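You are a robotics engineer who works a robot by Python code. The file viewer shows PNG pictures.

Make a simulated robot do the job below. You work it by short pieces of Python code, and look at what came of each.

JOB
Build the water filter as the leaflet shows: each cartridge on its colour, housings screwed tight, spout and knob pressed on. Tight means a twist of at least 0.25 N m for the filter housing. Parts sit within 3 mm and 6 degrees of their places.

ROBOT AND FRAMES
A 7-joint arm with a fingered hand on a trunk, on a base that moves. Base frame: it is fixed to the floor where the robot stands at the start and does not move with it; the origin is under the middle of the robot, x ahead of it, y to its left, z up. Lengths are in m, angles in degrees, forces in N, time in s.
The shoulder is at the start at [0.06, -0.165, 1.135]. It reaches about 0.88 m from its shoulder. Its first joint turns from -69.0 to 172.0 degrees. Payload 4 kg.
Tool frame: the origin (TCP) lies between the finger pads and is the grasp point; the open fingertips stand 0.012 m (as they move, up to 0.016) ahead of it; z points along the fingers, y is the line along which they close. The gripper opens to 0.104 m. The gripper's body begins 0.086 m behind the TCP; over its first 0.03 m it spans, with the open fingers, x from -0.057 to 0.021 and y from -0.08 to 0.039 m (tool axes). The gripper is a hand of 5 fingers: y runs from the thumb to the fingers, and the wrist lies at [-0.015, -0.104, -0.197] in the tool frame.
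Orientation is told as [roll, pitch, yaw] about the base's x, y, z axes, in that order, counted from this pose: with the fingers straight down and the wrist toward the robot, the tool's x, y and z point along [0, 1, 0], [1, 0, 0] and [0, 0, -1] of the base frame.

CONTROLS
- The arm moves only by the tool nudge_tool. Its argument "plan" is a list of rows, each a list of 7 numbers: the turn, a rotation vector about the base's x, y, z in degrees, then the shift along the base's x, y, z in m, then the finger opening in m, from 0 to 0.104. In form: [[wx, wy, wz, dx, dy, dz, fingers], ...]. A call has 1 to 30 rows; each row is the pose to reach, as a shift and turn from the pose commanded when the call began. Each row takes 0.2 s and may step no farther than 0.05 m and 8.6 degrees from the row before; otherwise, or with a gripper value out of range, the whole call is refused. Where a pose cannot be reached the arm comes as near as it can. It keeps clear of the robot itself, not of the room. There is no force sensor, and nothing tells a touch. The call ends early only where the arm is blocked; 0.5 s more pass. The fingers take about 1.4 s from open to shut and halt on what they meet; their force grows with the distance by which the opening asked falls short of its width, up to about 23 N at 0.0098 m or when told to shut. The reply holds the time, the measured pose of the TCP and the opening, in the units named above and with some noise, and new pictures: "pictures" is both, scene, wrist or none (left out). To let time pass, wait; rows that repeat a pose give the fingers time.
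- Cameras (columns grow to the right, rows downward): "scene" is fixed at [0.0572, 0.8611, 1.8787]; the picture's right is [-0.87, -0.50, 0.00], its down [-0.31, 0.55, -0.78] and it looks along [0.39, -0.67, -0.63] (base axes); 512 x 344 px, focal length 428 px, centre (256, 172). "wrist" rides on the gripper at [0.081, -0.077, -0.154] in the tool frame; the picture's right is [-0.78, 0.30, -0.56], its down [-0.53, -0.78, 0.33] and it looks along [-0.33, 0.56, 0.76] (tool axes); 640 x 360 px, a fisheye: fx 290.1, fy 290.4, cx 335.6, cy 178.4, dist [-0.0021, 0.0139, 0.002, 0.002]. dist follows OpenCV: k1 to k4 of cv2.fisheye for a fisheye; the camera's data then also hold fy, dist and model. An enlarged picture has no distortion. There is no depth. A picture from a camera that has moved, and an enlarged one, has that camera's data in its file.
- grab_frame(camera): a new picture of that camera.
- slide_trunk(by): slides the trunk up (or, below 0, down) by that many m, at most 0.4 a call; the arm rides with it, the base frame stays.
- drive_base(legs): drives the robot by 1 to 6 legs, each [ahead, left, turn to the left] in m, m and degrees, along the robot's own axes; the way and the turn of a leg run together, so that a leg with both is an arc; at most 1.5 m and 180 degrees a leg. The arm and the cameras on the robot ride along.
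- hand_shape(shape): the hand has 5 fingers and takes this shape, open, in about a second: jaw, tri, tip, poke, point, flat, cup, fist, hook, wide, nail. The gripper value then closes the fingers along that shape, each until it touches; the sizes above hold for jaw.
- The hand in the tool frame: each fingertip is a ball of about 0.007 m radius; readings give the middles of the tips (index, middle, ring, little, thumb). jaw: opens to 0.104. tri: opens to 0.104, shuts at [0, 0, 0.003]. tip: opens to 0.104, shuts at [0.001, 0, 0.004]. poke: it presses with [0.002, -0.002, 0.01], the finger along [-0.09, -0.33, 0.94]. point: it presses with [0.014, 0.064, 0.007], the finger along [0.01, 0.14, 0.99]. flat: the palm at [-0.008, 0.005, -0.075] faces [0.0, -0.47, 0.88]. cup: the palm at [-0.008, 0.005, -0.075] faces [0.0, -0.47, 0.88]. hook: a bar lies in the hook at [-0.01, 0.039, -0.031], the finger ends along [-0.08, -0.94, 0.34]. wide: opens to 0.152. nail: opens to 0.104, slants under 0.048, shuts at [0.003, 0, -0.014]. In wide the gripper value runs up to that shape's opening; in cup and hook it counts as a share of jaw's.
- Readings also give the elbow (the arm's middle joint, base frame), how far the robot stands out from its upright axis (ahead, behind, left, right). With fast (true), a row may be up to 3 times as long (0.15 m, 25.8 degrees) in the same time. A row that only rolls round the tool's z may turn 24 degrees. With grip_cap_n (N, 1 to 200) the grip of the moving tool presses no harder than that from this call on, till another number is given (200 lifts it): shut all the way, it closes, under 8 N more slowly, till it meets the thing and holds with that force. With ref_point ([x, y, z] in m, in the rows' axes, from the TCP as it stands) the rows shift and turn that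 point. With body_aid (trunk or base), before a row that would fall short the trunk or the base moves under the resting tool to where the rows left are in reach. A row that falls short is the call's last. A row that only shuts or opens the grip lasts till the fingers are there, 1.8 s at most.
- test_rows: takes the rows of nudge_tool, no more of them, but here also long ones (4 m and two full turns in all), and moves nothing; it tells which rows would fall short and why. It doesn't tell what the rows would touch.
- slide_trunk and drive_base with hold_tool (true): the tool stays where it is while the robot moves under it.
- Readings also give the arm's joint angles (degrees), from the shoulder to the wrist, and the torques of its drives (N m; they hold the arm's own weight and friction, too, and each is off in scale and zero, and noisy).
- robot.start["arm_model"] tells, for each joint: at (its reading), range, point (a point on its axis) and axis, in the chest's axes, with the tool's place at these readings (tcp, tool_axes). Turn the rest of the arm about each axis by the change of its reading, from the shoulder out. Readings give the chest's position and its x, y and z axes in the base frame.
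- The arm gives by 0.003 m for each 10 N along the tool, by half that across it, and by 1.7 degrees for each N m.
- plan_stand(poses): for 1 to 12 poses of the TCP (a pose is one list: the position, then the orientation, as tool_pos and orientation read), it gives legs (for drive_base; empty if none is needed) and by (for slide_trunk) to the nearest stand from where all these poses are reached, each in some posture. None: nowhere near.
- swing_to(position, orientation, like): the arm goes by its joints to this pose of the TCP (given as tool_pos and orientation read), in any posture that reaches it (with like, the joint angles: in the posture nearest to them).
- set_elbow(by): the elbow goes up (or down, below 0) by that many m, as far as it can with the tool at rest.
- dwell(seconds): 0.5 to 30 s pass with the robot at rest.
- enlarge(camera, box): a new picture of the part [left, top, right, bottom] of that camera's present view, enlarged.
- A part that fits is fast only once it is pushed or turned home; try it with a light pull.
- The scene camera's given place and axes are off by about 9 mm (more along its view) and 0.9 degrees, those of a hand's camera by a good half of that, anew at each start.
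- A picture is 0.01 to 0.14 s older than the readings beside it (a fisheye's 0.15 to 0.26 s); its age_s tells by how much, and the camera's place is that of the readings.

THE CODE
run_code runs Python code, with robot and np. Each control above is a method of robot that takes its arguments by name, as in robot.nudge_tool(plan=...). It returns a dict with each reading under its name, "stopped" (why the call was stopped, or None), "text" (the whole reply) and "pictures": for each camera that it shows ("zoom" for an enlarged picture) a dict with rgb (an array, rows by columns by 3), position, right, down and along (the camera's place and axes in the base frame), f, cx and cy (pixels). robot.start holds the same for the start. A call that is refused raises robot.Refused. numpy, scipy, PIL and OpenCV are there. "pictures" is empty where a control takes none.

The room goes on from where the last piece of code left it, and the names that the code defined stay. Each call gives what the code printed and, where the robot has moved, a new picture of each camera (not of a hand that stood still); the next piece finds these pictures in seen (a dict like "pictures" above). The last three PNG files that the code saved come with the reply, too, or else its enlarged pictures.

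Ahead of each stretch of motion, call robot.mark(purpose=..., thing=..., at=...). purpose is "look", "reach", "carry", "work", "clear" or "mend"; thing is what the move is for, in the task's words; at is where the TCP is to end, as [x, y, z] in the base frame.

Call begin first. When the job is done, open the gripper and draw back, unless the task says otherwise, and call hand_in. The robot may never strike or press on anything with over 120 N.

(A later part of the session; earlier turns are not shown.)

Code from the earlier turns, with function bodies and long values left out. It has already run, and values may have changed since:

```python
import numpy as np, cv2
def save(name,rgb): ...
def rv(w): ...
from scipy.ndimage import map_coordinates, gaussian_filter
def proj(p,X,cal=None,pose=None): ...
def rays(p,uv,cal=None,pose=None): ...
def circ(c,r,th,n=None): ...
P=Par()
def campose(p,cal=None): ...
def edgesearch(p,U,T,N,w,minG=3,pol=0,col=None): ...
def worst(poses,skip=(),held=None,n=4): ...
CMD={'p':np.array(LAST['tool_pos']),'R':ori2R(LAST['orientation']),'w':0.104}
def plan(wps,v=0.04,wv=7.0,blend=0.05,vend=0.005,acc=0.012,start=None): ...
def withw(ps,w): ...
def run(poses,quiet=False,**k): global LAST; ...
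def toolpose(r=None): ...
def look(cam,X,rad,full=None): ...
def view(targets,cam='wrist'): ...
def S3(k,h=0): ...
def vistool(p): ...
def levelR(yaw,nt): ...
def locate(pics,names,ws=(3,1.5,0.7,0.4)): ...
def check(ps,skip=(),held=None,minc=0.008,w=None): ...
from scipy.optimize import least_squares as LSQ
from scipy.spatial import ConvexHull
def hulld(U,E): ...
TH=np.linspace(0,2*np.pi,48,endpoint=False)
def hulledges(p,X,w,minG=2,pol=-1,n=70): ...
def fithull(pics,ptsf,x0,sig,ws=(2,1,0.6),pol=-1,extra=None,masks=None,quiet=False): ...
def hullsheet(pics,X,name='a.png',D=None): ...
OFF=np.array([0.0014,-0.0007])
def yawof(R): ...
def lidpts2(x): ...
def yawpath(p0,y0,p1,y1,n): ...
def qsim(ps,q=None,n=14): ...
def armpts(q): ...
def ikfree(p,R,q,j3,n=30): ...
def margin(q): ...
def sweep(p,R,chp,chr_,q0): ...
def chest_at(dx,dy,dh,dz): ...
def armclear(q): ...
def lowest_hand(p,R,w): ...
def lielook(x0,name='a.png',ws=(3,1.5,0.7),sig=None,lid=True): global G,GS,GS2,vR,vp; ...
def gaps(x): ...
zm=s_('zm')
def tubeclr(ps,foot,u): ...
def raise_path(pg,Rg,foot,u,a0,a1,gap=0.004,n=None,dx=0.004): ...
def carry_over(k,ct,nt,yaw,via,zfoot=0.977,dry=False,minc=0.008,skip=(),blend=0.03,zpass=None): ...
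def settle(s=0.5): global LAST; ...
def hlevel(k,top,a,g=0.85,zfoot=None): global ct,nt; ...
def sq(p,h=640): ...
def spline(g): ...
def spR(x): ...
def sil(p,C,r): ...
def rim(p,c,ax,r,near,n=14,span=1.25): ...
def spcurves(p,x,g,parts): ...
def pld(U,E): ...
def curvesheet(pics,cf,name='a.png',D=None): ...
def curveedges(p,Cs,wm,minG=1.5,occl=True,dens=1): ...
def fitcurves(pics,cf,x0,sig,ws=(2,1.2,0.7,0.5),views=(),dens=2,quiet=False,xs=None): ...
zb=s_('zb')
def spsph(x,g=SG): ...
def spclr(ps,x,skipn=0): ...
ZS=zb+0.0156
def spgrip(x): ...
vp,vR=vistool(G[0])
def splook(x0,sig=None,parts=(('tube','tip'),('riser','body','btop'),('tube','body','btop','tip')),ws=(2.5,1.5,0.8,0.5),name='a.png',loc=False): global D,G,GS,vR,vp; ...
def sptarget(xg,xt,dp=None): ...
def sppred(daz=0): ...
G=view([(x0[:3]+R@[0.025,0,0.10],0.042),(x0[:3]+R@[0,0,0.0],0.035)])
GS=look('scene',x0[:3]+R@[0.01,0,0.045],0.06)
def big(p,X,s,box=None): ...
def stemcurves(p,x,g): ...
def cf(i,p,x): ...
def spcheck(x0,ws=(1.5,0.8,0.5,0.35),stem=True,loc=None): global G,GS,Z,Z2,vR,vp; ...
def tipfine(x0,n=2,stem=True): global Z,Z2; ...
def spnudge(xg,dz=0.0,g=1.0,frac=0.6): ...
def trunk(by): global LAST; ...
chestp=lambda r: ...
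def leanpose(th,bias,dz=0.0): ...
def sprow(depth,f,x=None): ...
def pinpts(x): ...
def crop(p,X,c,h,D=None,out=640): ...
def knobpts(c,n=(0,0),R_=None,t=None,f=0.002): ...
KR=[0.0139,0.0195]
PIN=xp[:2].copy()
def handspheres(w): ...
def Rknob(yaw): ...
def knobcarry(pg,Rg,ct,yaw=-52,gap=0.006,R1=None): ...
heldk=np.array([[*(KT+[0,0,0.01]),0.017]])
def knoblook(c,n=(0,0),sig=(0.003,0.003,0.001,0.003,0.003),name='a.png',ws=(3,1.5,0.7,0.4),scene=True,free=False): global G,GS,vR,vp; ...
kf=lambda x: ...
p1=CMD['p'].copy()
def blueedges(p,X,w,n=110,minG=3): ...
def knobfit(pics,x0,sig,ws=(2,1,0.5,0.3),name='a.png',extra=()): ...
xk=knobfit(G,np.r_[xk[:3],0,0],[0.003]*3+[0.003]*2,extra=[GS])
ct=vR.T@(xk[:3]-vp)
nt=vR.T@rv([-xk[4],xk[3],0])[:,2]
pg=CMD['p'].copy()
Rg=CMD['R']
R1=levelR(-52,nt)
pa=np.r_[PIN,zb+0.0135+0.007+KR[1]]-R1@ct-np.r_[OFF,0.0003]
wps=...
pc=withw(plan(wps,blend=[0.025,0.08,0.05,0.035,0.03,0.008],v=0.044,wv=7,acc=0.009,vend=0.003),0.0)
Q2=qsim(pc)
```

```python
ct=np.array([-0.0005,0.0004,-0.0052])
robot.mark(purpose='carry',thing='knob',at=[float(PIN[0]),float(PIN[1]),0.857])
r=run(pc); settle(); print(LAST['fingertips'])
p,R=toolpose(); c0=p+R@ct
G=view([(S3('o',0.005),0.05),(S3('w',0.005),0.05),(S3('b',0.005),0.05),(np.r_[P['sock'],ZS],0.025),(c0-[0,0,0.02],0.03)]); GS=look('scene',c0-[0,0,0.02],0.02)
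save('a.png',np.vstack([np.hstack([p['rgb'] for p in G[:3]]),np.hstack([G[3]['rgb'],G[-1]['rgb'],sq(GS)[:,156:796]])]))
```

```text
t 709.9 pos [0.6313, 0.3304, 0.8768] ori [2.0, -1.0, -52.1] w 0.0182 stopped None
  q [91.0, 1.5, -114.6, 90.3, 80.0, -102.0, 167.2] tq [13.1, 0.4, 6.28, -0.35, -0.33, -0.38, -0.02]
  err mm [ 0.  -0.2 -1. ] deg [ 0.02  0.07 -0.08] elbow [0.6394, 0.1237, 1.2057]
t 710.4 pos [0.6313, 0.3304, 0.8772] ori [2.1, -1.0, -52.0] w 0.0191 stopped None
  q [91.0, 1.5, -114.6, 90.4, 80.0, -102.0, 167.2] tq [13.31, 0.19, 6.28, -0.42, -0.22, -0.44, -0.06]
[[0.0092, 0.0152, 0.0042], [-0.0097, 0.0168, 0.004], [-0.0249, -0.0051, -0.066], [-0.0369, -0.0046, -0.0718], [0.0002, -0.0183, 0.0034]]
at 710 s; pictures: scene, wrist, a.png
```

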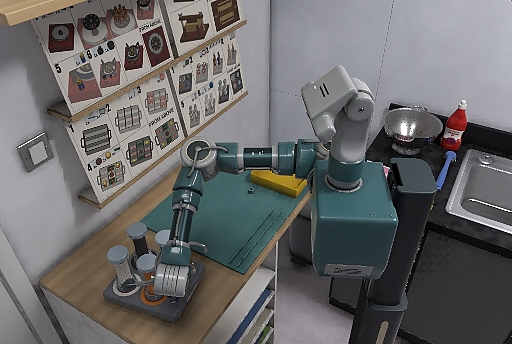

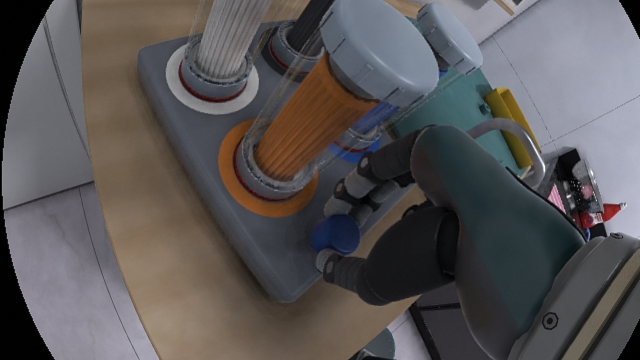

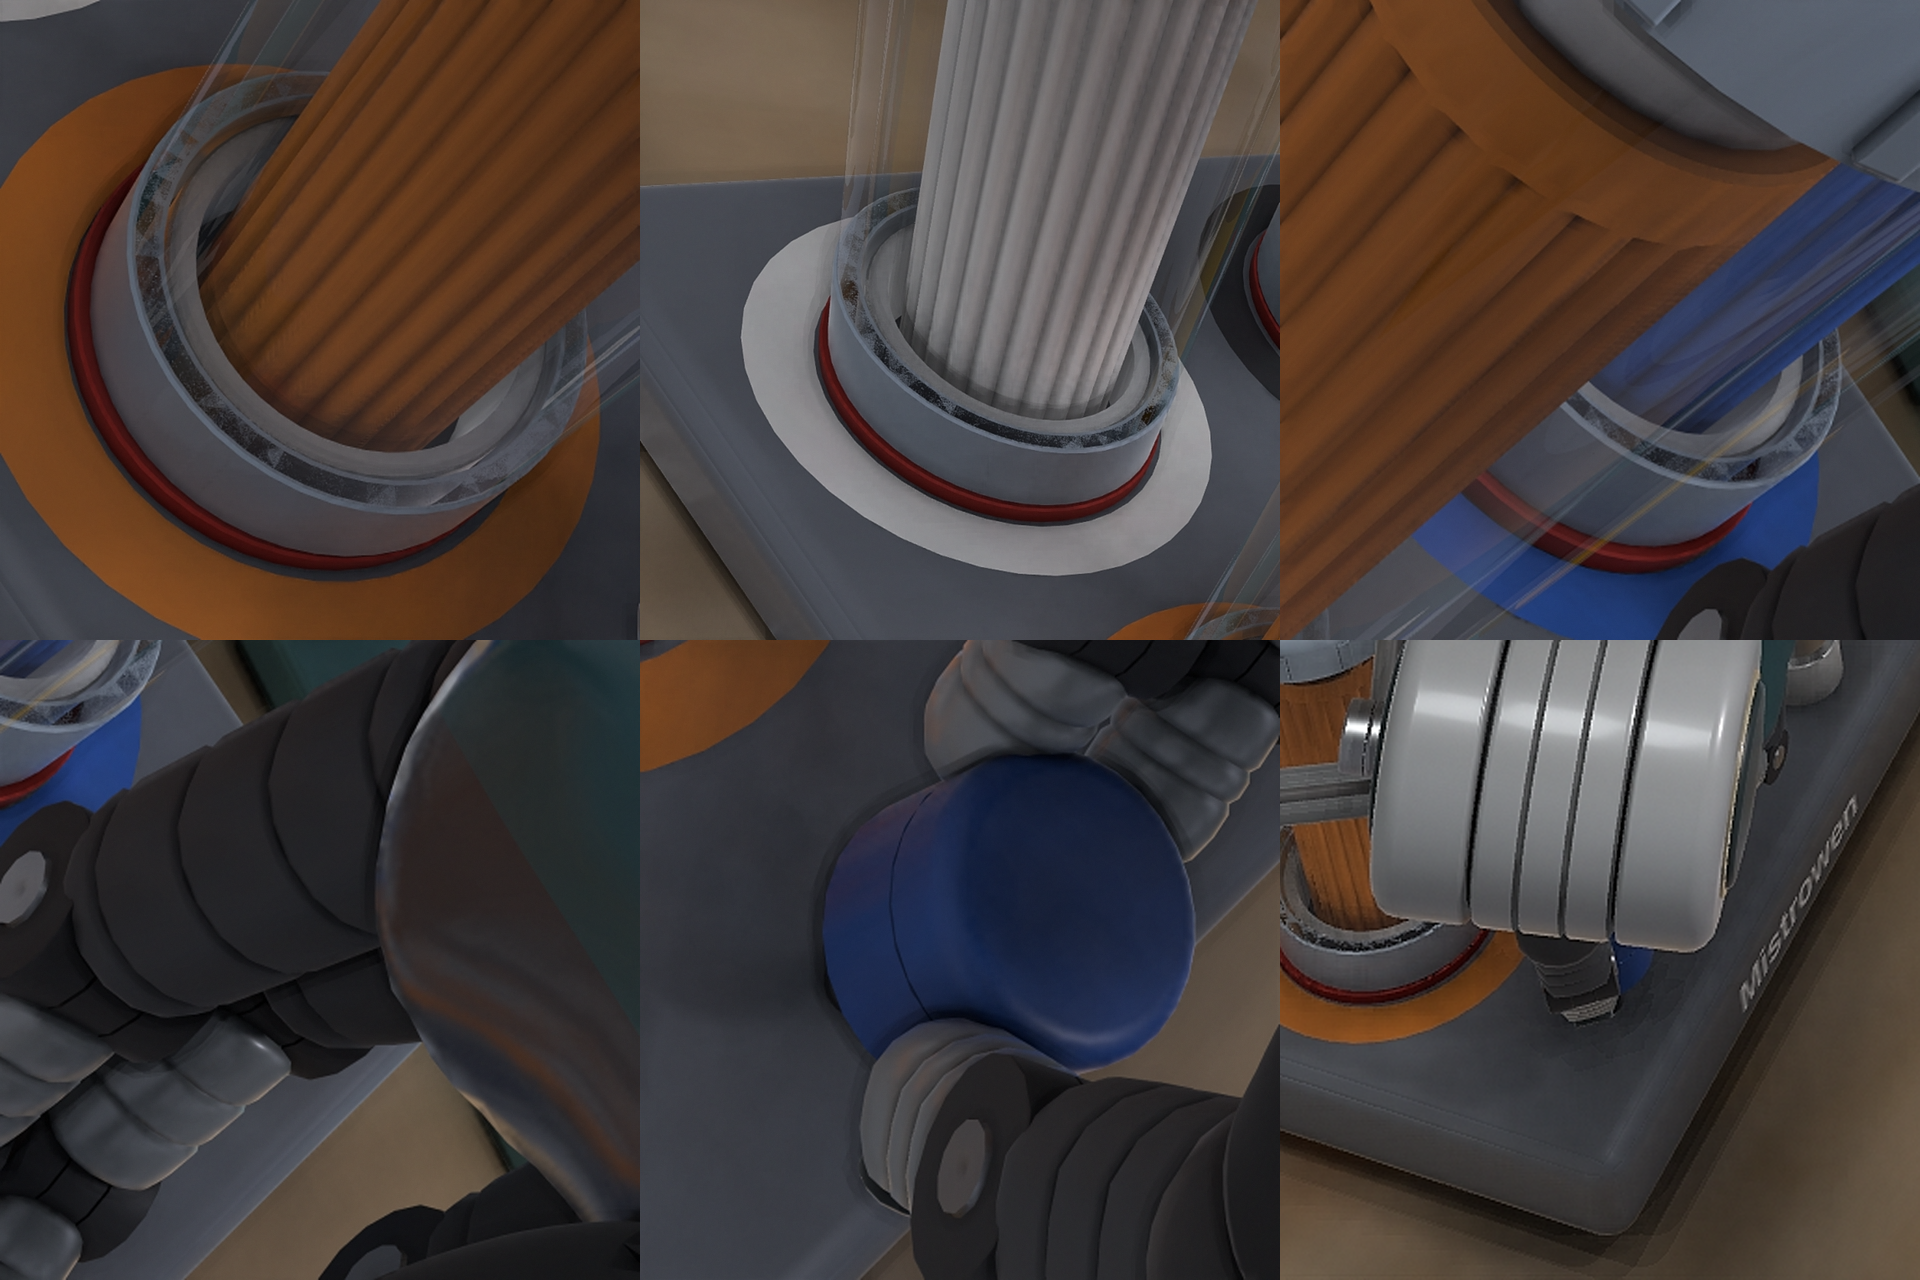

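```python
def knobedges(p,X,w,n=120):
    E=hulledges(p,X,w,minG=2,pol=0,n=n)
    g=p['_g']; c=proj(p,X.mean(0))[0]; d=c-E; d/=np.linalg.norm(d,axis=1)[:,None]; m=7 if p['cam']=='wrist' else 2
    col=lambda U:np.stack([map_coordinates(g[...,ch],[U[:,1],U[:,0]],order=1,mode='nearest') for ch in range(3)],1)
    bl=lambda C:(C[:,2]-C[:,:2].mean(1))/(C.sum(1)+10)
    return E[(bl(col(E+d*m))>0.13)&(bl(col(E-d*m))<0.11)]
def knobcheck(x0,sig=(0.002,0.002,0.002,0.03,0.03),ws=(2,1,0.5,0.3),scene=True,zprior=None,name='a.png'):
    global G,GS,vp,vR
    x0=np.array(x0,float); c0=x0[:3]
    G=view([(S3('o',0.0),0.062),(S3('w',0.0),0.055),(S3('b',0.0),0.05),(c0-[0,0,0.01],0.022)]); GS=look('scene',c0-[0,0,0.01],0.02); locate(G[:-1],['proo','prow','prob','prok']); vp,vR=vistool(G[0])
    pics=[G[-1]]+([GS] if scene else []); x=x0.copy(); sig=np.array(sig); kf=lambda x:knobpts(x[:3],x[3:5])
    for w in ws:
        D=[]
        for p in pics:
            sc=p['f']/np.linalg.norm(x[:3]-campose(p)[0]); D.append((p,knobedges(p,kf(x),max(1.5,w*1e-3*sc)),max(0.5,0.0001*sc)))
        f=lambda x:np.concatenate([hulld(proj(p,kf(x)),E)/s*0.5 for p,E,s in D if len(E)]+[(x-x0)/sig]+([[((vR.T@(x[:3]-vp))[2]-zprior)/0.0005]] if zprior else []))
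        s=LSQ(f,x,x_scale=sig,loss='cauchy'); x=s.x
    sd=np.sqrt(np.diag(np.linalg.inv(s.jac.T@s.jac))); nn=rv([-x[4],x[3],0])[:,2]; b=x[:3]-nn*KR[1]
    print('tilt',np.degrees(x[3:]).round(1),'sd',(sd*1000).round(1),[(len(E),np.median(hulld(proj(p,kf(x)),E)).round(2) if len(E) else 0) for p,E,_ in D],'in tool',(vR.T@(x[:3]-vp)*1000).round(2),'axis',(vR.T@nn).round(3),'true-cmd',((vp-CMD['p'])*1000).round(1))
    print('HOLE offset mm',((b[:2]-PIN)*1000).round(2),'bottom above base',((b[2]-zb)*1000).round(2))
    X=np.vstack([kf(x)[np.r_[0:48,144:192]],circ(np.r_[PIN,zb],0.0035,TH)]); im=big(G[-1],X,1.5); im2=crop(GS,X,b,60,out=960)
    for u in D[0][1]: cv2.circle(im,tuple(((u+.5)*1.5).astype(int)),2,(255,0,255),-1)
    save(name,np.hstack([im,im2])); return x
xk=knobcheck(np.r_[c0,0,0]); xk2=knobcheck(xk,scene=False,name='b.png'); xk3=knobcheck(np.r_[xk[:3],0,0],sig=(0.002,0.002,0.002,0.008,0.008),name='b.png')
```

```text
{'v246': (3, 0.025)}
v246 [ 0.0007 -0.0009 -0.0001 -0.0006 -0.0006  0.0005] [0.0004 0.0004 0.0004 0.0023 0.002  0.0011]
tilt [-0.   0.2] sd [ 0.1  0.3  0.2 14.5 21.5] [(75, np.float64(0.04)), (15, np.float64(0.02))] in tool [-0.27  0.7  -3.96] axis [ 0.035  0.016 -0.999] true-cmd [ 1.  -0.8 -0. ]
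HOLE offset mm [-0.03  0.62] bottom above base 20.25
{'v247': (3, 0.026)}
v247 [ 0.0007 -0.0009 -0.0001 -0.0006 -0.0006  0.0005] [0.0004 0.0004 0.0004 0.0023 0.002  0.0011]
tilt [ 0.1 -0.4] sd [ 0.1  0.4  0.3 14.2 25. ] [(80, np.float64(0.03))] in tool [-0.24  0.69 -4.2 ] axis [ 0.03   0.026 -0.999] true-cmd [ 1.  -0.8 -0. ]
HOLE offset mm [-0.07  0.85] bottom above base 20.49
{'v248': (3, 0.025)}
v248 [ 0.0007 -0.0009 -0.0001 -0.0006 -0.0007  0.0005] [0.0004 0.0004 0.0004 0.0023 0.002  0.0011]
tilt [-0.  -0.1] sd [0.1 0.2 0.2 7.2 8.3] [(76, np.float64(0.14)), (16, np.float64(0.03))] in tool [-0.31  0.68 -4.07] axis [ 0.032  0.02  -0.999] true-cmd [ 1.  -0.8 -0. ]
HOLE offset mm [-0.07  0.71] bottom above base 20.36
at 710 s; pictures: a.png, b.png
```

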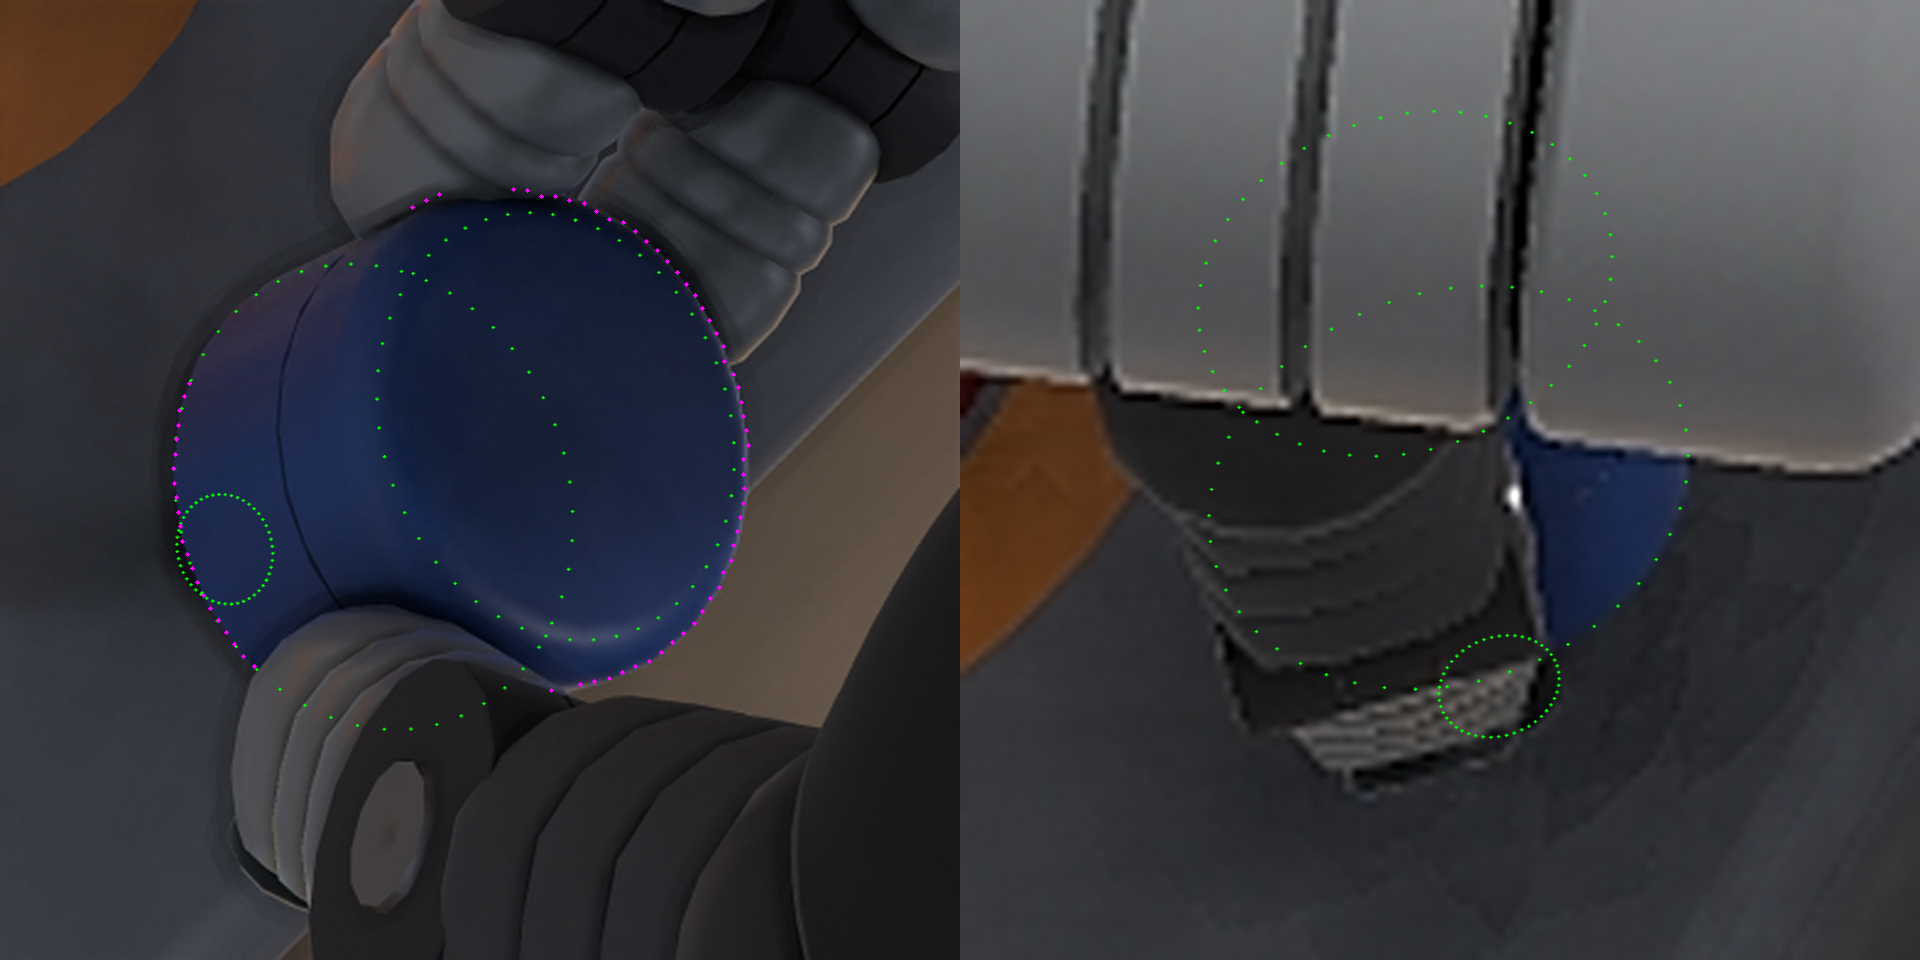

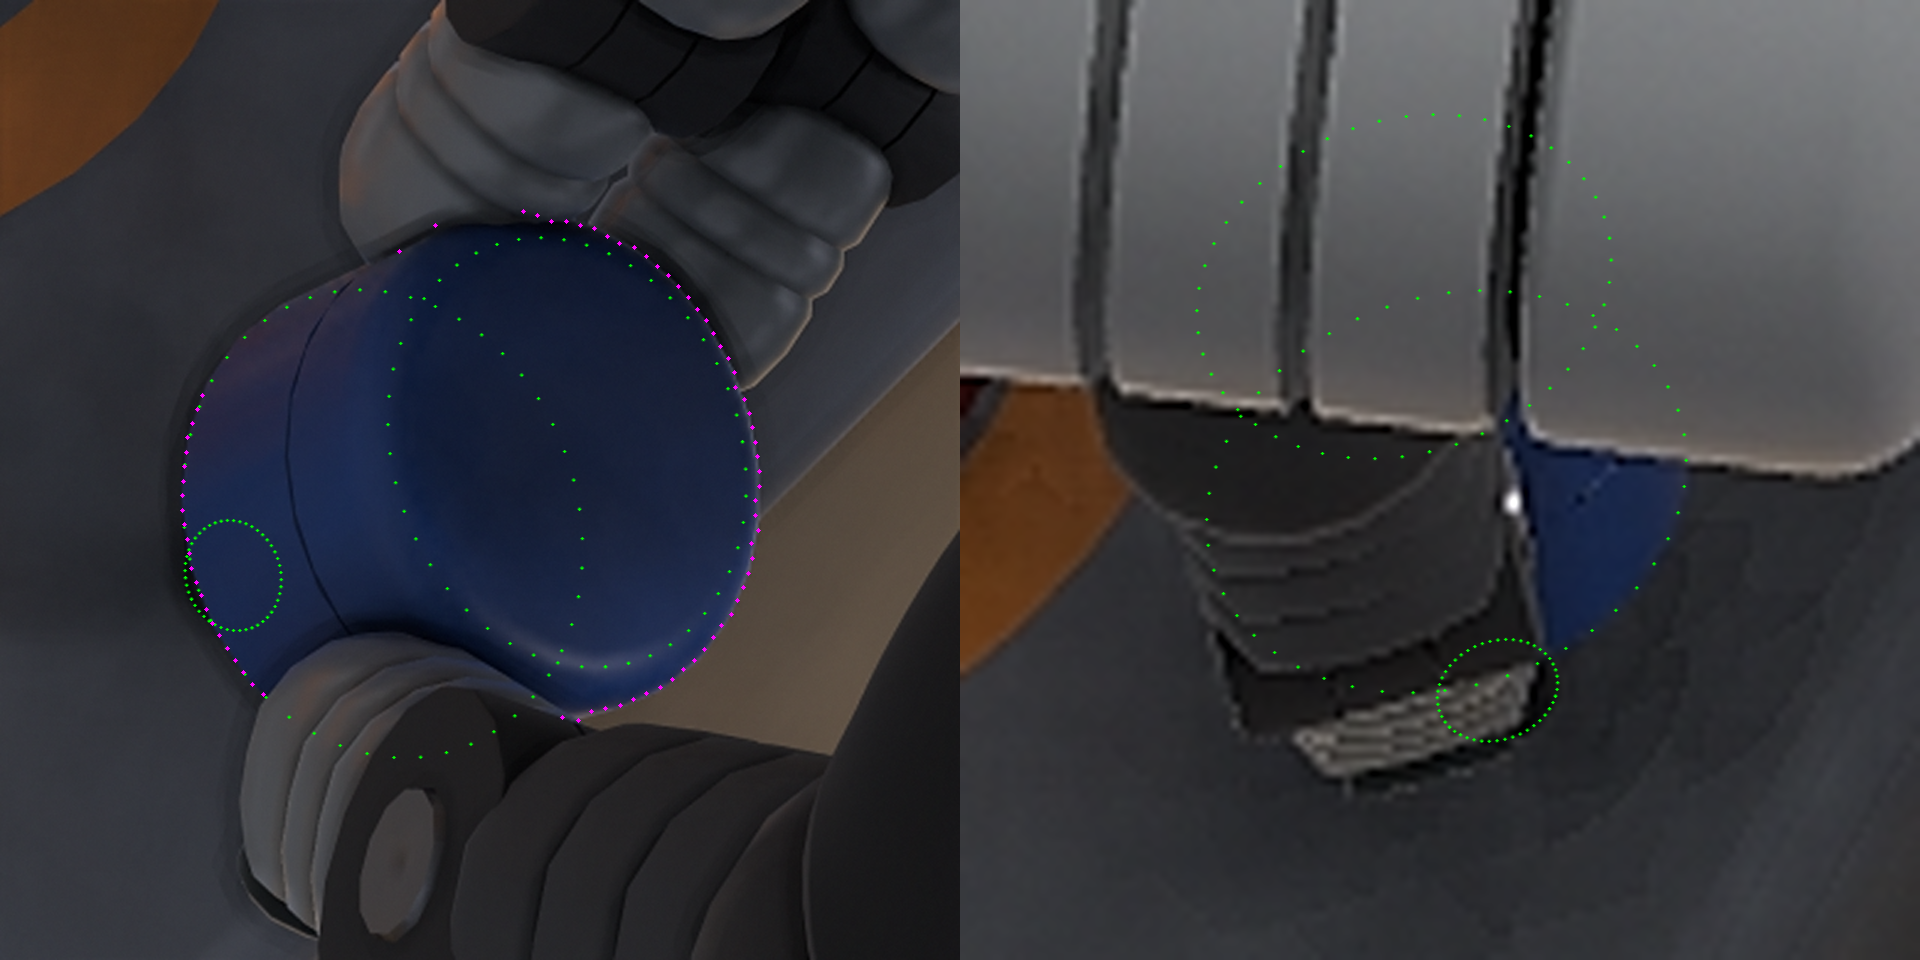

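```python
p0=CMD['p'].copy(); R0=CMD['R']; d=np.array([0.0,-0.0007,0])
r=run([(p0+d*t-[0,0,z],R0,0.0) for t,z in((0.7,0.002),(1,0.004),(1,0.0056))]); settle(); print(LAST['fingertips'])
KS=(0.002,0.002,0.002,0.012,0.012)
xk=knobcheck(np.r_[xk3[:3]+d-[0,0,0.0056],0,0],sig=KS)
```

```text
t 711.5 pos [0.6331, 0.3302, 0.8721] ori [2.1, -1.0, -52.0] w 0.0197 stopped None
  q [90.4, 1.4, -115.0, 90.1, 79.5, -101.7, 167.3] tq [12.92, -1.15, 6.35, -0.92, -0.26, -0.4, -0.07]
  err mm [ 1.8  0.3 -0.1] deg [ 0.08 -0.01  0.02] elbow [0.6402, 0.128, 1.1995]
t 712.0 pos [0.6331, 0.3302, 0.8721] ori [2.1, -1.0, -52.0] w 0.0197 stopped None
  q [90.4, 1.4, -115.0, 90.1, 79.5, -101.7, 167.3] tq [13.11, -0.54, 6.22, -0.55, -0.22, -0.41, -0.04]
[[0.0092, 0.0152, 0.0042], [-0.0108, 0.017, 0.0034], [-0.0249, -0.0037, -0.0648], [-0.0369, -0.0046, -0.0718], [0.0002, -0.0183, 0.0034]]
{'v249': (3, 0.044)}
v249 [ 0.0011 -0.0008 -0.0003 -0.0009 -0.0004 -0.0003] [0.0004 0.0004 0.0004 0.0023 0.002  0.0011]
tilt [-0.1  0. ] sd [ 0.1  0.2  0.2  8.7 11.1] [(81, np.float64(0.14)), (15, np.float64(0.02))] in tool [-0.47  0.76 -4.44] axis [ 0.034  0.017 -0.999] true-cmd [ 0.6 -0.5  0. ]
HOLE offset mm [-0.49  0.13] bottom above base 15.17
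at 712 s; pictures: scene, wrist, a.png
```

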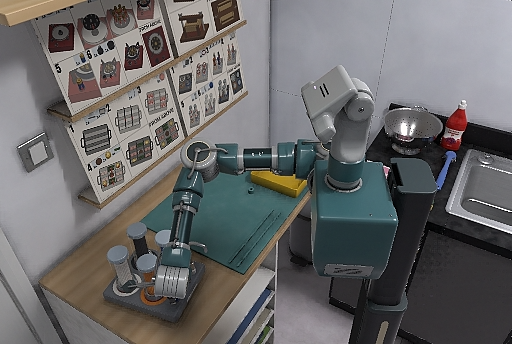

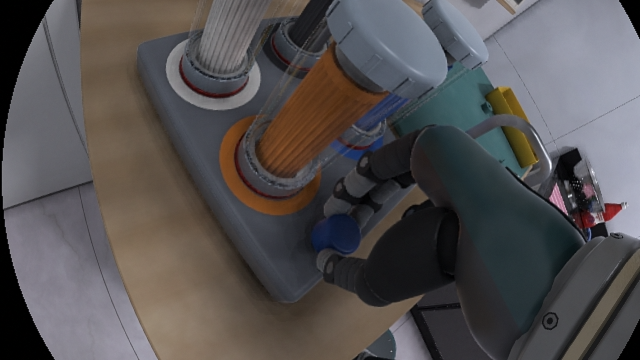

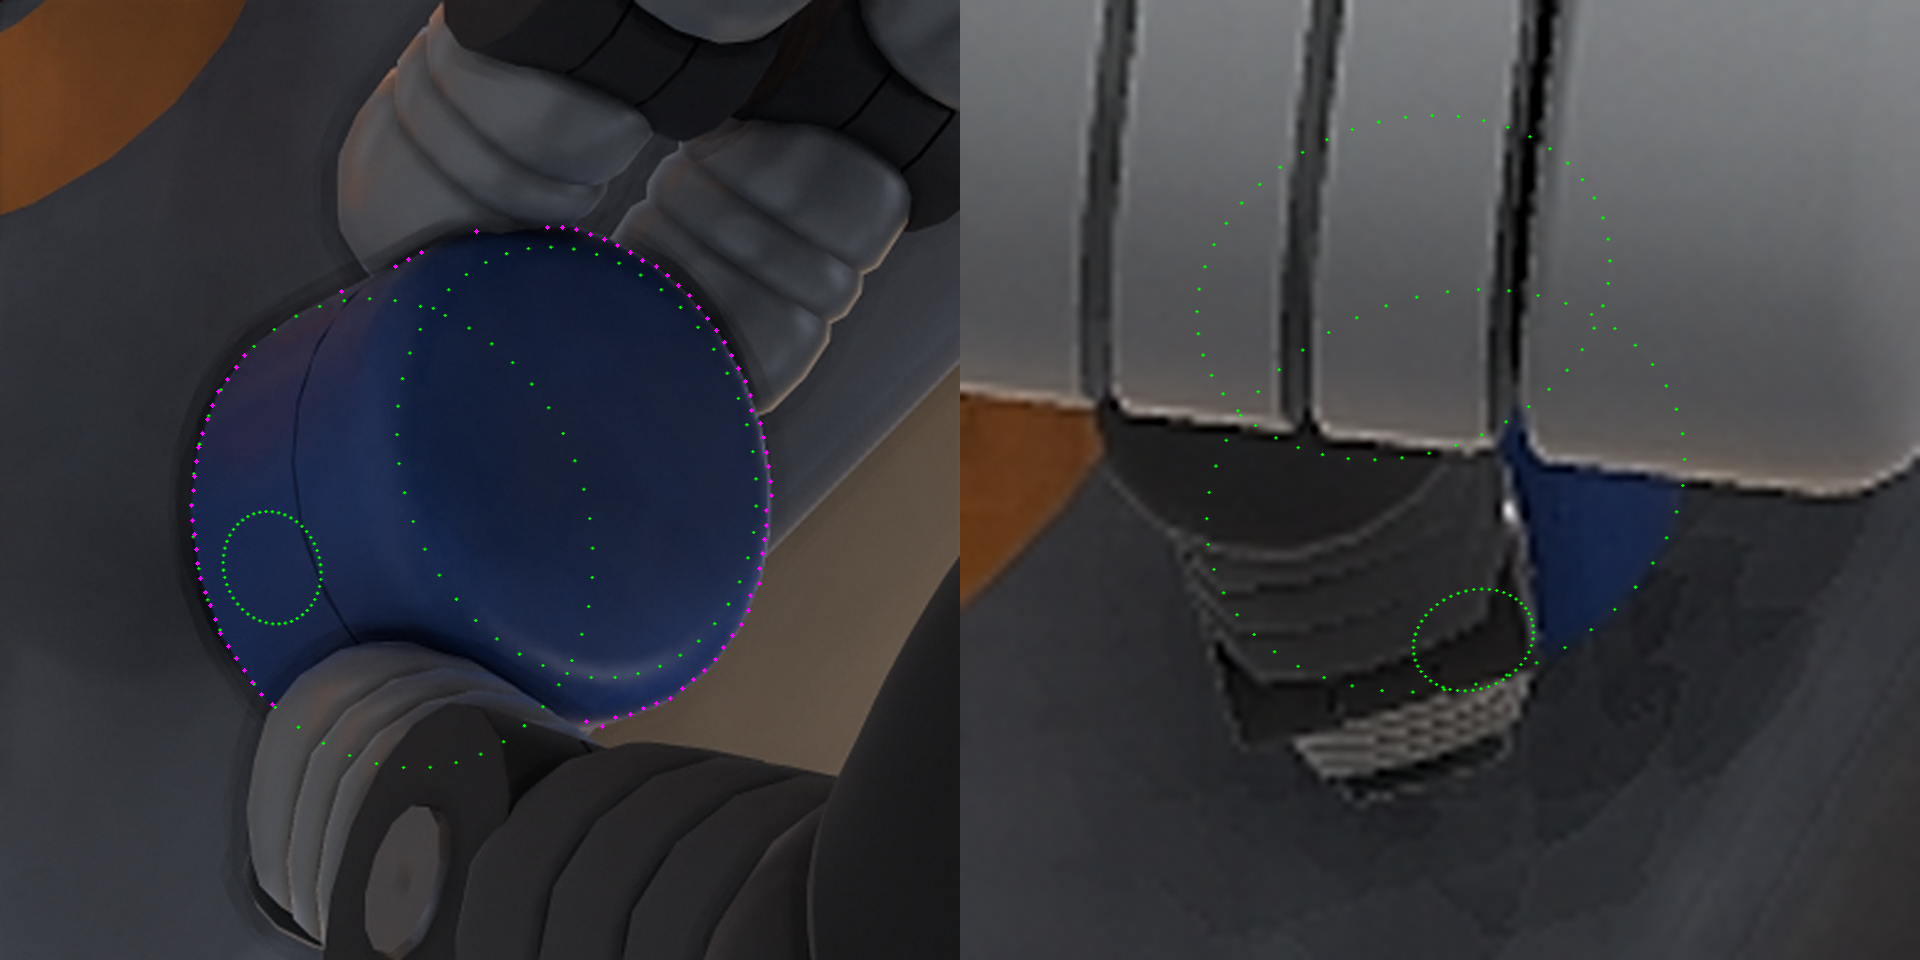

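```python
p0=CMD['p'].copy(); R0=CMD['R']; d=np.array([0.0005,-0.0001,0])
r=run([(p0+d-[0,0,z],R0,0.0) for z in(0.0008,0.002,0.0034,0.005)]); settle(); print(LAST['fingertips'])
xk=knobcheck(np.r_[xk[:3]+d-[0,0,0.004],0,0],sig=(0.002,0.002,0.002,0.03,0.03),ws=(3,1.5,0.7,0.3))
```

```text
t 713.1 pos [0.6306, 0.3295, 0.8678] ori [2.1, -1.0, -52.0] w 0.0197 stopped None
  q [89.9, 1.4, -115.3, 89.9, 79.0, -101.4, 167.4] tq [12.79, 0.3, 6.21, -0.03, -0.26, -0.39, -0.03]
  err mm [-1.2 -0.3  0.6] deg [ 0.08 -0.01  0.02] elbow [0.6426, 0.1291, 1.2004]
t 713.6 pos [0.6306, 0.3295, 0.8678] ori [2.1, -1.0, -52.0] w 0.0197 stopped None
  q [89.9, 1.4, -115.3, 89.9, 79.1, -101.4, 167.4] tq [13.12, 0.17, 6.14, -0.49, -0.16, -0.45, -0.06]
[[0.0092, 0.0152, 0.0042], [-0.0108, 0.017, 0.0034], [-0.0249, -0.0037, -0.0648], [-0.0369, -0.0046, -0.0718], [0.0002, -0.0183, 0.0034]]
{'v250': (3, 0.03)}
v250 [ 0.001  -0.0005 -0.0001 -0.0005 -0.0001  0.0005] [0.0004 0.0004 0.0004 0.0023 0.002  0.0011]
tilt [-0.3 -0.1] sd [ 0.1  0.3  0.2  9.5 21.2] [(83, np.float64(-0.05)), (15, np.float64(0.05))] in tool [-0.44  0.72 -4.46] axis [ 0.03   0.016 -0.999] true-cmd [ 0.4 -1.2  0.2]
HOLE offset mm [-0.18 -0.59] bottom above base 10.33
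at 714 s; pictures: scene, wrist, a.png
```

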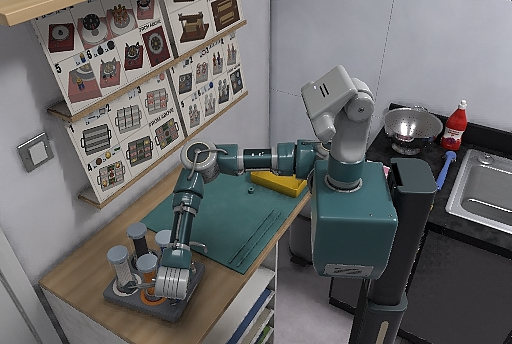

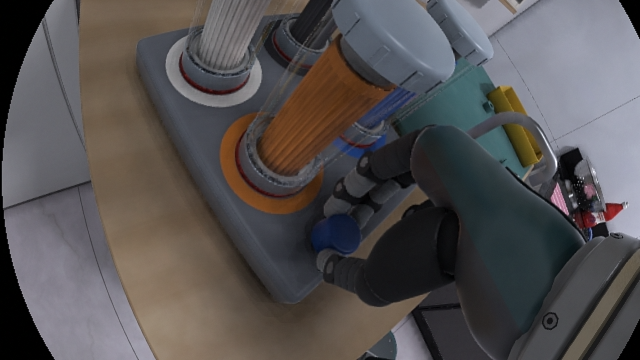

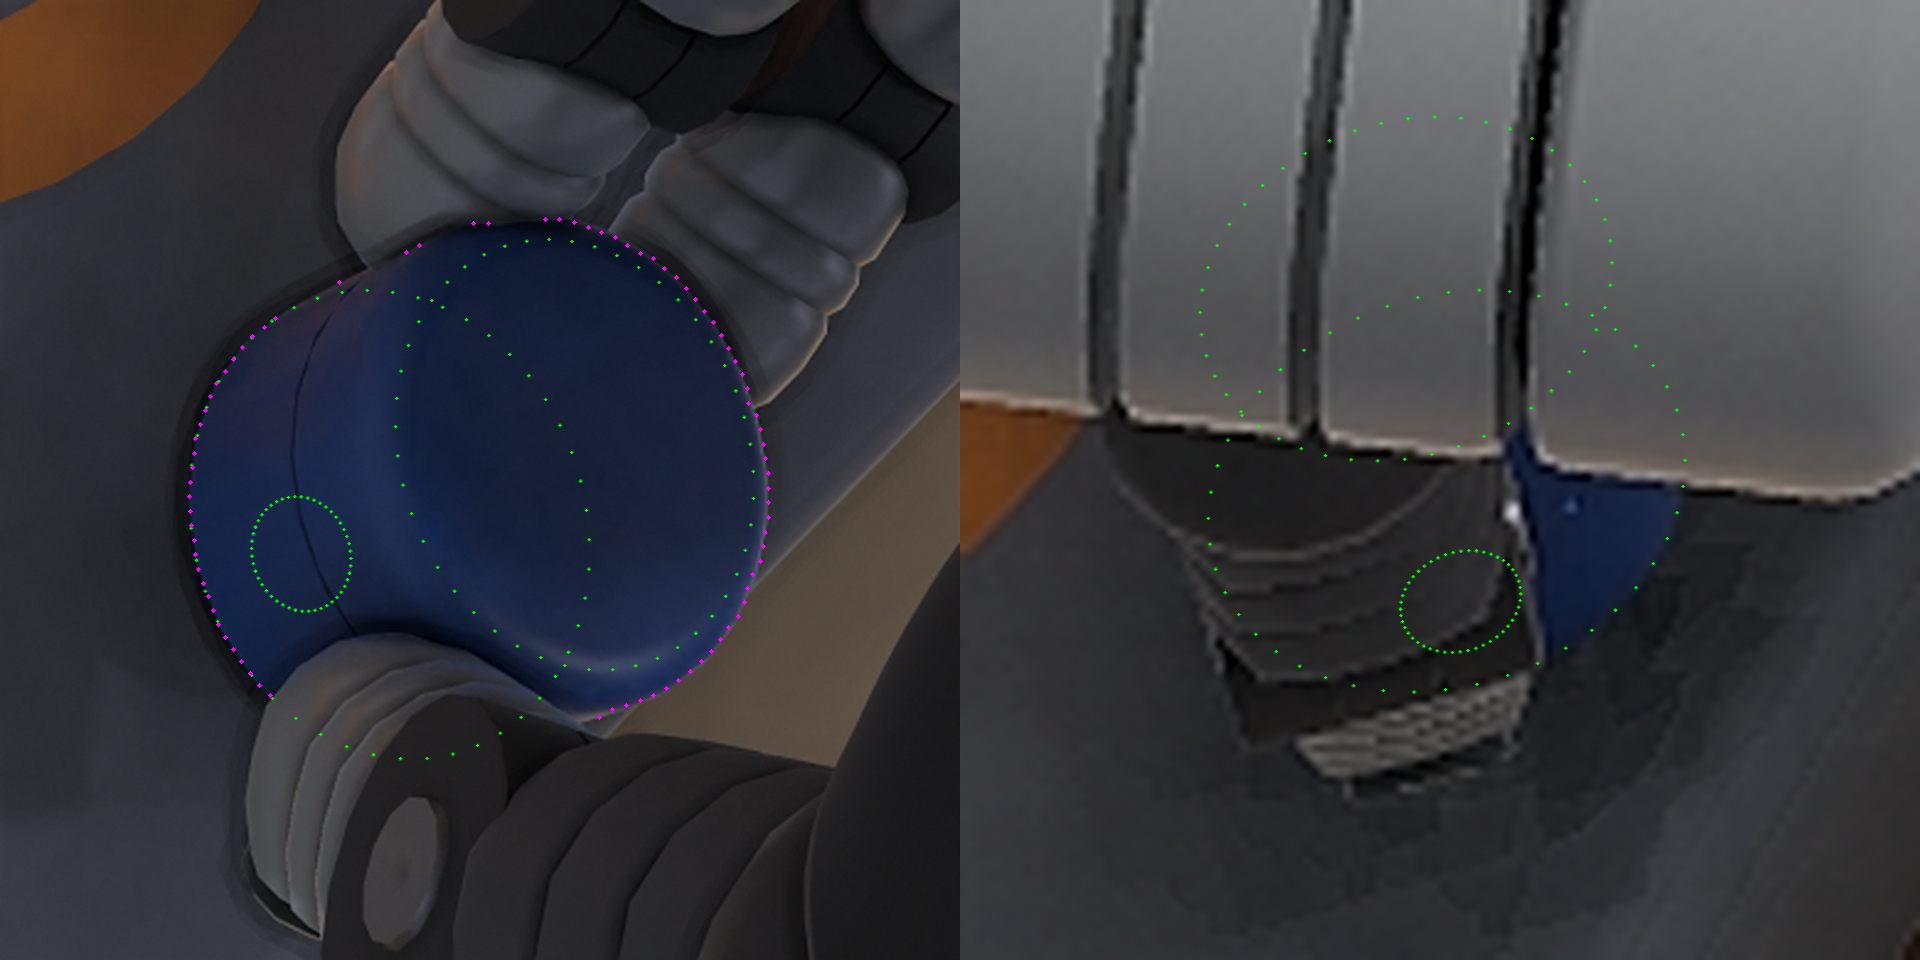

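```python
p0=CMD['p'].copy(); R0=CMD['R']; d=np.array([0.0002,0.0005,0])
robot.mark(purpose='work',thing='knob',at=[float(p0[0]),float(p0[1]),0.858])
r=run([(p0+d-[0,0,z],R0,0.0) for z in(0.003,0.006,0.0085,0.0103,0.0118,0.013)],grip_cap_n=11); settle(); print(LAST['fingertips'])
xk=knobcheck(np.r_[PIN,zb+0.0015+KR[1],0,0],sig=(0.002,0.002,0.002,0.03,0.03),ws=(3,1.5,0.7,0.3))
```

```text
t 715.0 pos [0.6311, 0.3304, 0.8571] ori [2.0, -1.1, -52.0] w 0.0197 stopped None
  q [88.7, 0.9, -115.8, 88.5, 78.2, -100.8, 167.1] tq [10.85, -1.3, 4.58, -1.49, -0.48, 0.39, -0.1]
  err mm [-0.9  0.1  2.9] deg [-0.06  0.01  0.02] elbow [0.6387, 0.1275, 1.1911]
t 715.5 pos [0.6313, 0.3308, 0.8568] ori [2.0, -1.1, -52.0] w 0.0204 stopped None
  q [88.7, 0.9, -115.8, 88.4, 78.2, -100.8, 167.0] tq [10.96, -0.8, 4.68, -1.13, -0.55, 0.31, -0.04]
[[0.0089, 0.0144, 0.0034], [-0.0089, 0.0168, 0.003], [-0.0249, -0.0037, -0.0648], [-0.0369, -0.0046, -0.0718], [0.0, -0.0173, 0.0031]]
{'v251': (3, 0.033)}
v251 [ 0.0012 -0.0001 -0.0007  0.0012  0.     -0.0005] [0.0004 0.0004 0.0004 0.0023 0.0019 0.0011]
tilt [-0.7  0. ] sd [ 0.1  0.3  0.2  8.3 19.8] [(85, np.float64(-0.08)), (8, np.float64(-0.0))] in tool [-0.97  0.79 -6.4 ] axis [ 0.026  0.012 -1.   ] true-cmd [ 0.8 -0.5  3.8]
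HOLE offset mm [0.1 0.1] bottom above base 2.88
at 715 s; pictures: scene, wrist, a.png
```

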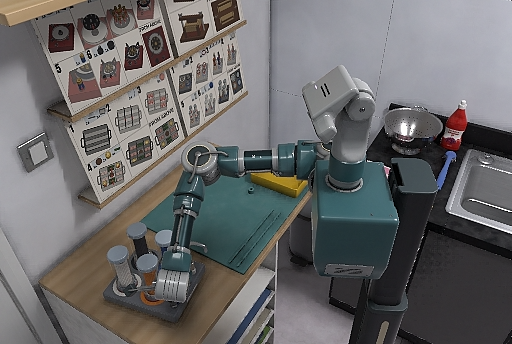

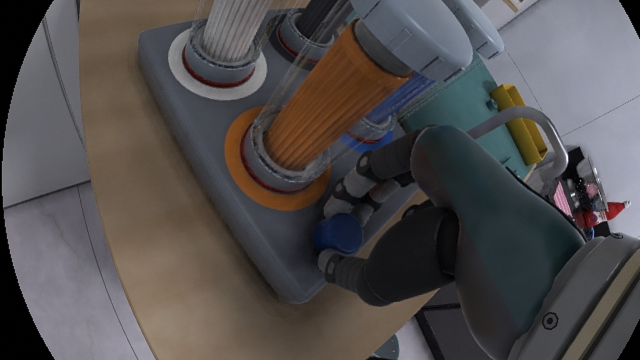

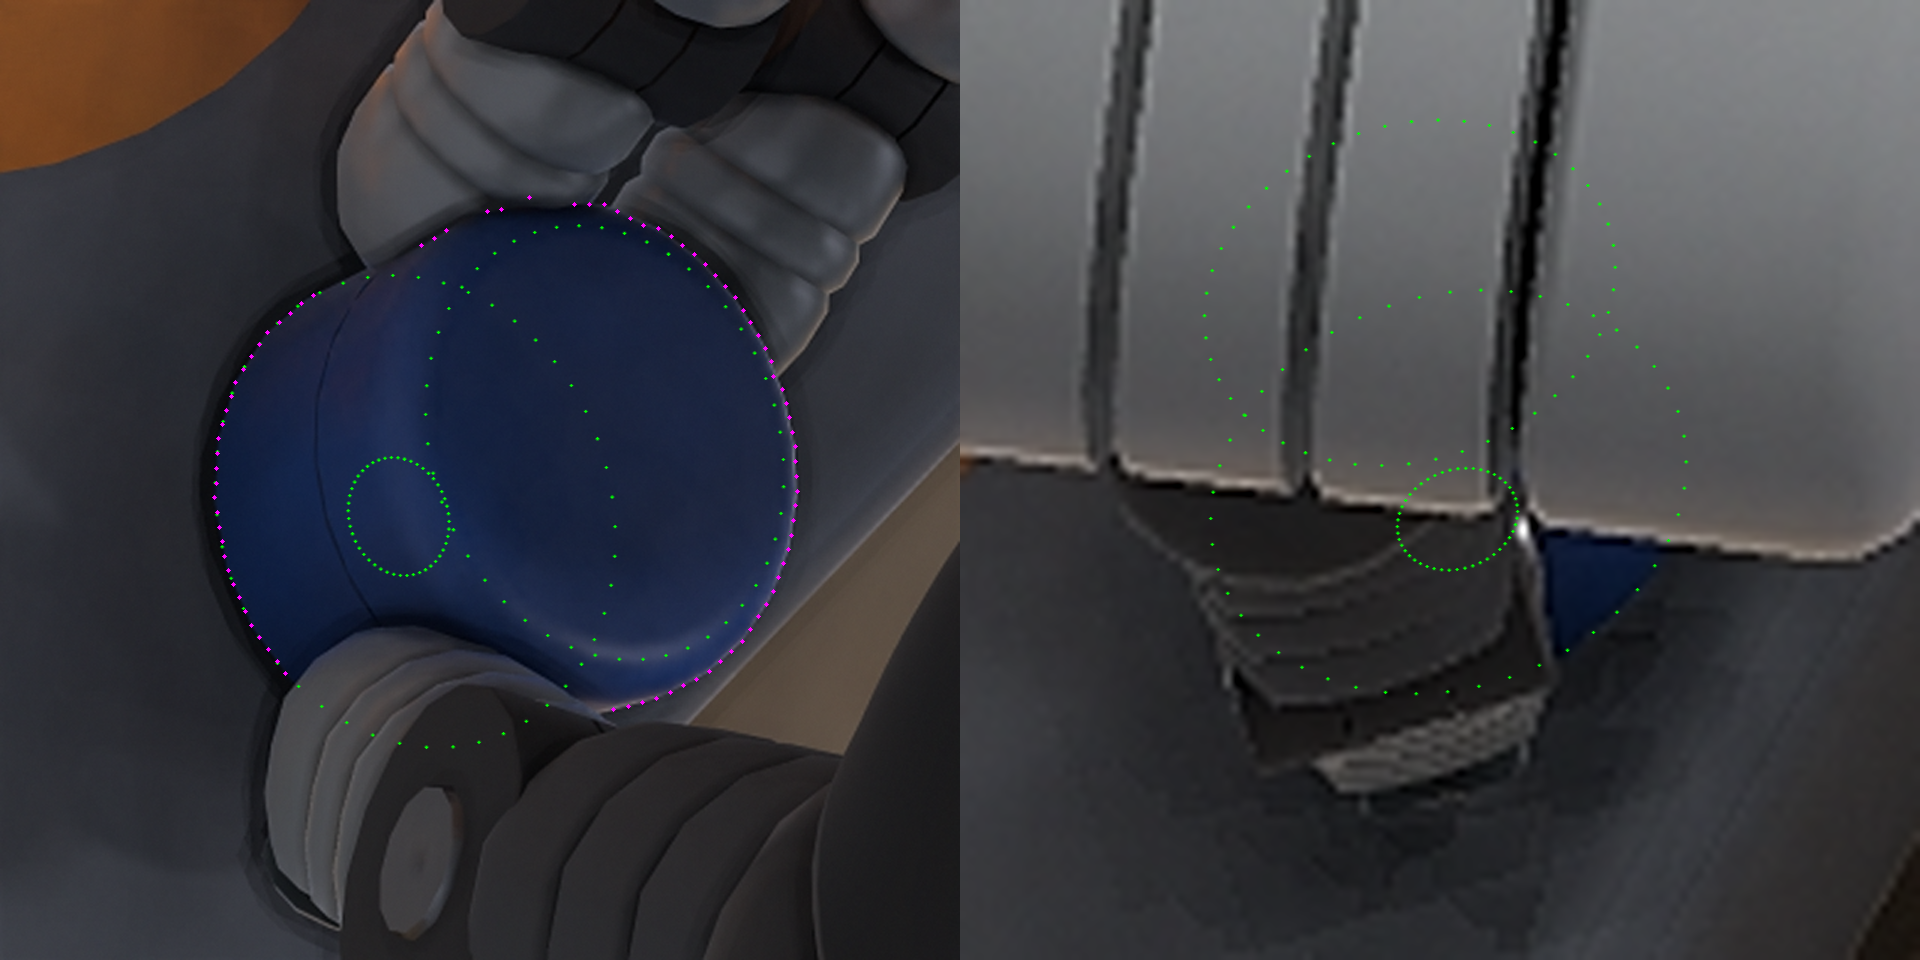

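```python
p=G[-1]; nn=rv([-xk[4],xk[3],0])[:,2]; b=xk[:3]-nn*KR[1]; g=p['rgb'].astype(np.float32).sum(2)
hs=np.arange(0.007,0.016,0.0002); sc=[]
for h in hs:
    U=proj(p,rim(p,b+nn*h,nn,KR[0],True,40,0.6)); sc.append(map_coordinates(g,[U[:,1],U[:,0]],order=1).mean())
sc=np.array(sc); hp=sc-gaussian_filter(sc,4); print('seam height mm',hs[hp.argmin()]*1000)
p0=CMD['p'].copy(); R0=CMD['R']
r=run([(p0+[0,0,z],R0,0.0) for z in(0.003,0.0055,0.0072)]); settle(); print(LAST['fingertips'])
xk=knobcheck(xk,sig=(0.002,0.002,0.002,0.03,0.03),ws=(3,1.5,0.7,0.3))
```

```text
seam height mm 11.399999999999993
t 716.3 pos [0.6313, 0.3311, 0.8587] ori [1.9, -1.0, -51.9] w 0.0201 stopped None
  q [89.0, 0.8, -116.3, 88.8, 78.5, -100.2, 167.3] tq [13.95, 0.83, 6.51, -0.47, -0.3, -0.82, 0.05]
  err mm [-0.7  0.8 -2.7] deg [-0.04  0.15  0.12] elbow [0.6407, 0.1299, 1.1991]
t 716.8 pos [0.6313, 0.3308, 0.859] ori [1.9, -1.0, -51.9] w 0.0191 stopped None
  q [89.0, 0.9, -116.3, 88.9, 78.5, -100.3, 167.4] tq [14.25, 1.15, 6.4, -0.74, -0.54, -0.8, 0.02]
[[0.0089, 0.0144, 0.0034], [-0.0087, 0.0167, 0.0039], [-0.0249, -0.0037, -0.0648], [-0.0369, -0.0046, -0.0718], [0.0, -0.0173, 0.0031]]
{'v252': (3, 0.034)}
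v252 [ 0.0007 -0.001  -0.0001 -0.0017  0.0001 -0.001 ] [0.0004 0.0004 0.0004 0.0022 0.0019 0.0011]
tilt [-1.  -0.1] sd [ 0.1  0.3  0.2  7.5 19.2] [(86, np.float64(-0.01)), (12, np.float64(-0.03))] in tool [-0.8   0.57 -4.32] axis [ 0.019  0.008 -1.   ] true-cmd [ 0.5 -0.9 -1.3]
HOLE offset mm [0.03 0.09] bottom above base 2.93
at 717 s; pictures: scene, wrist, a.png
```

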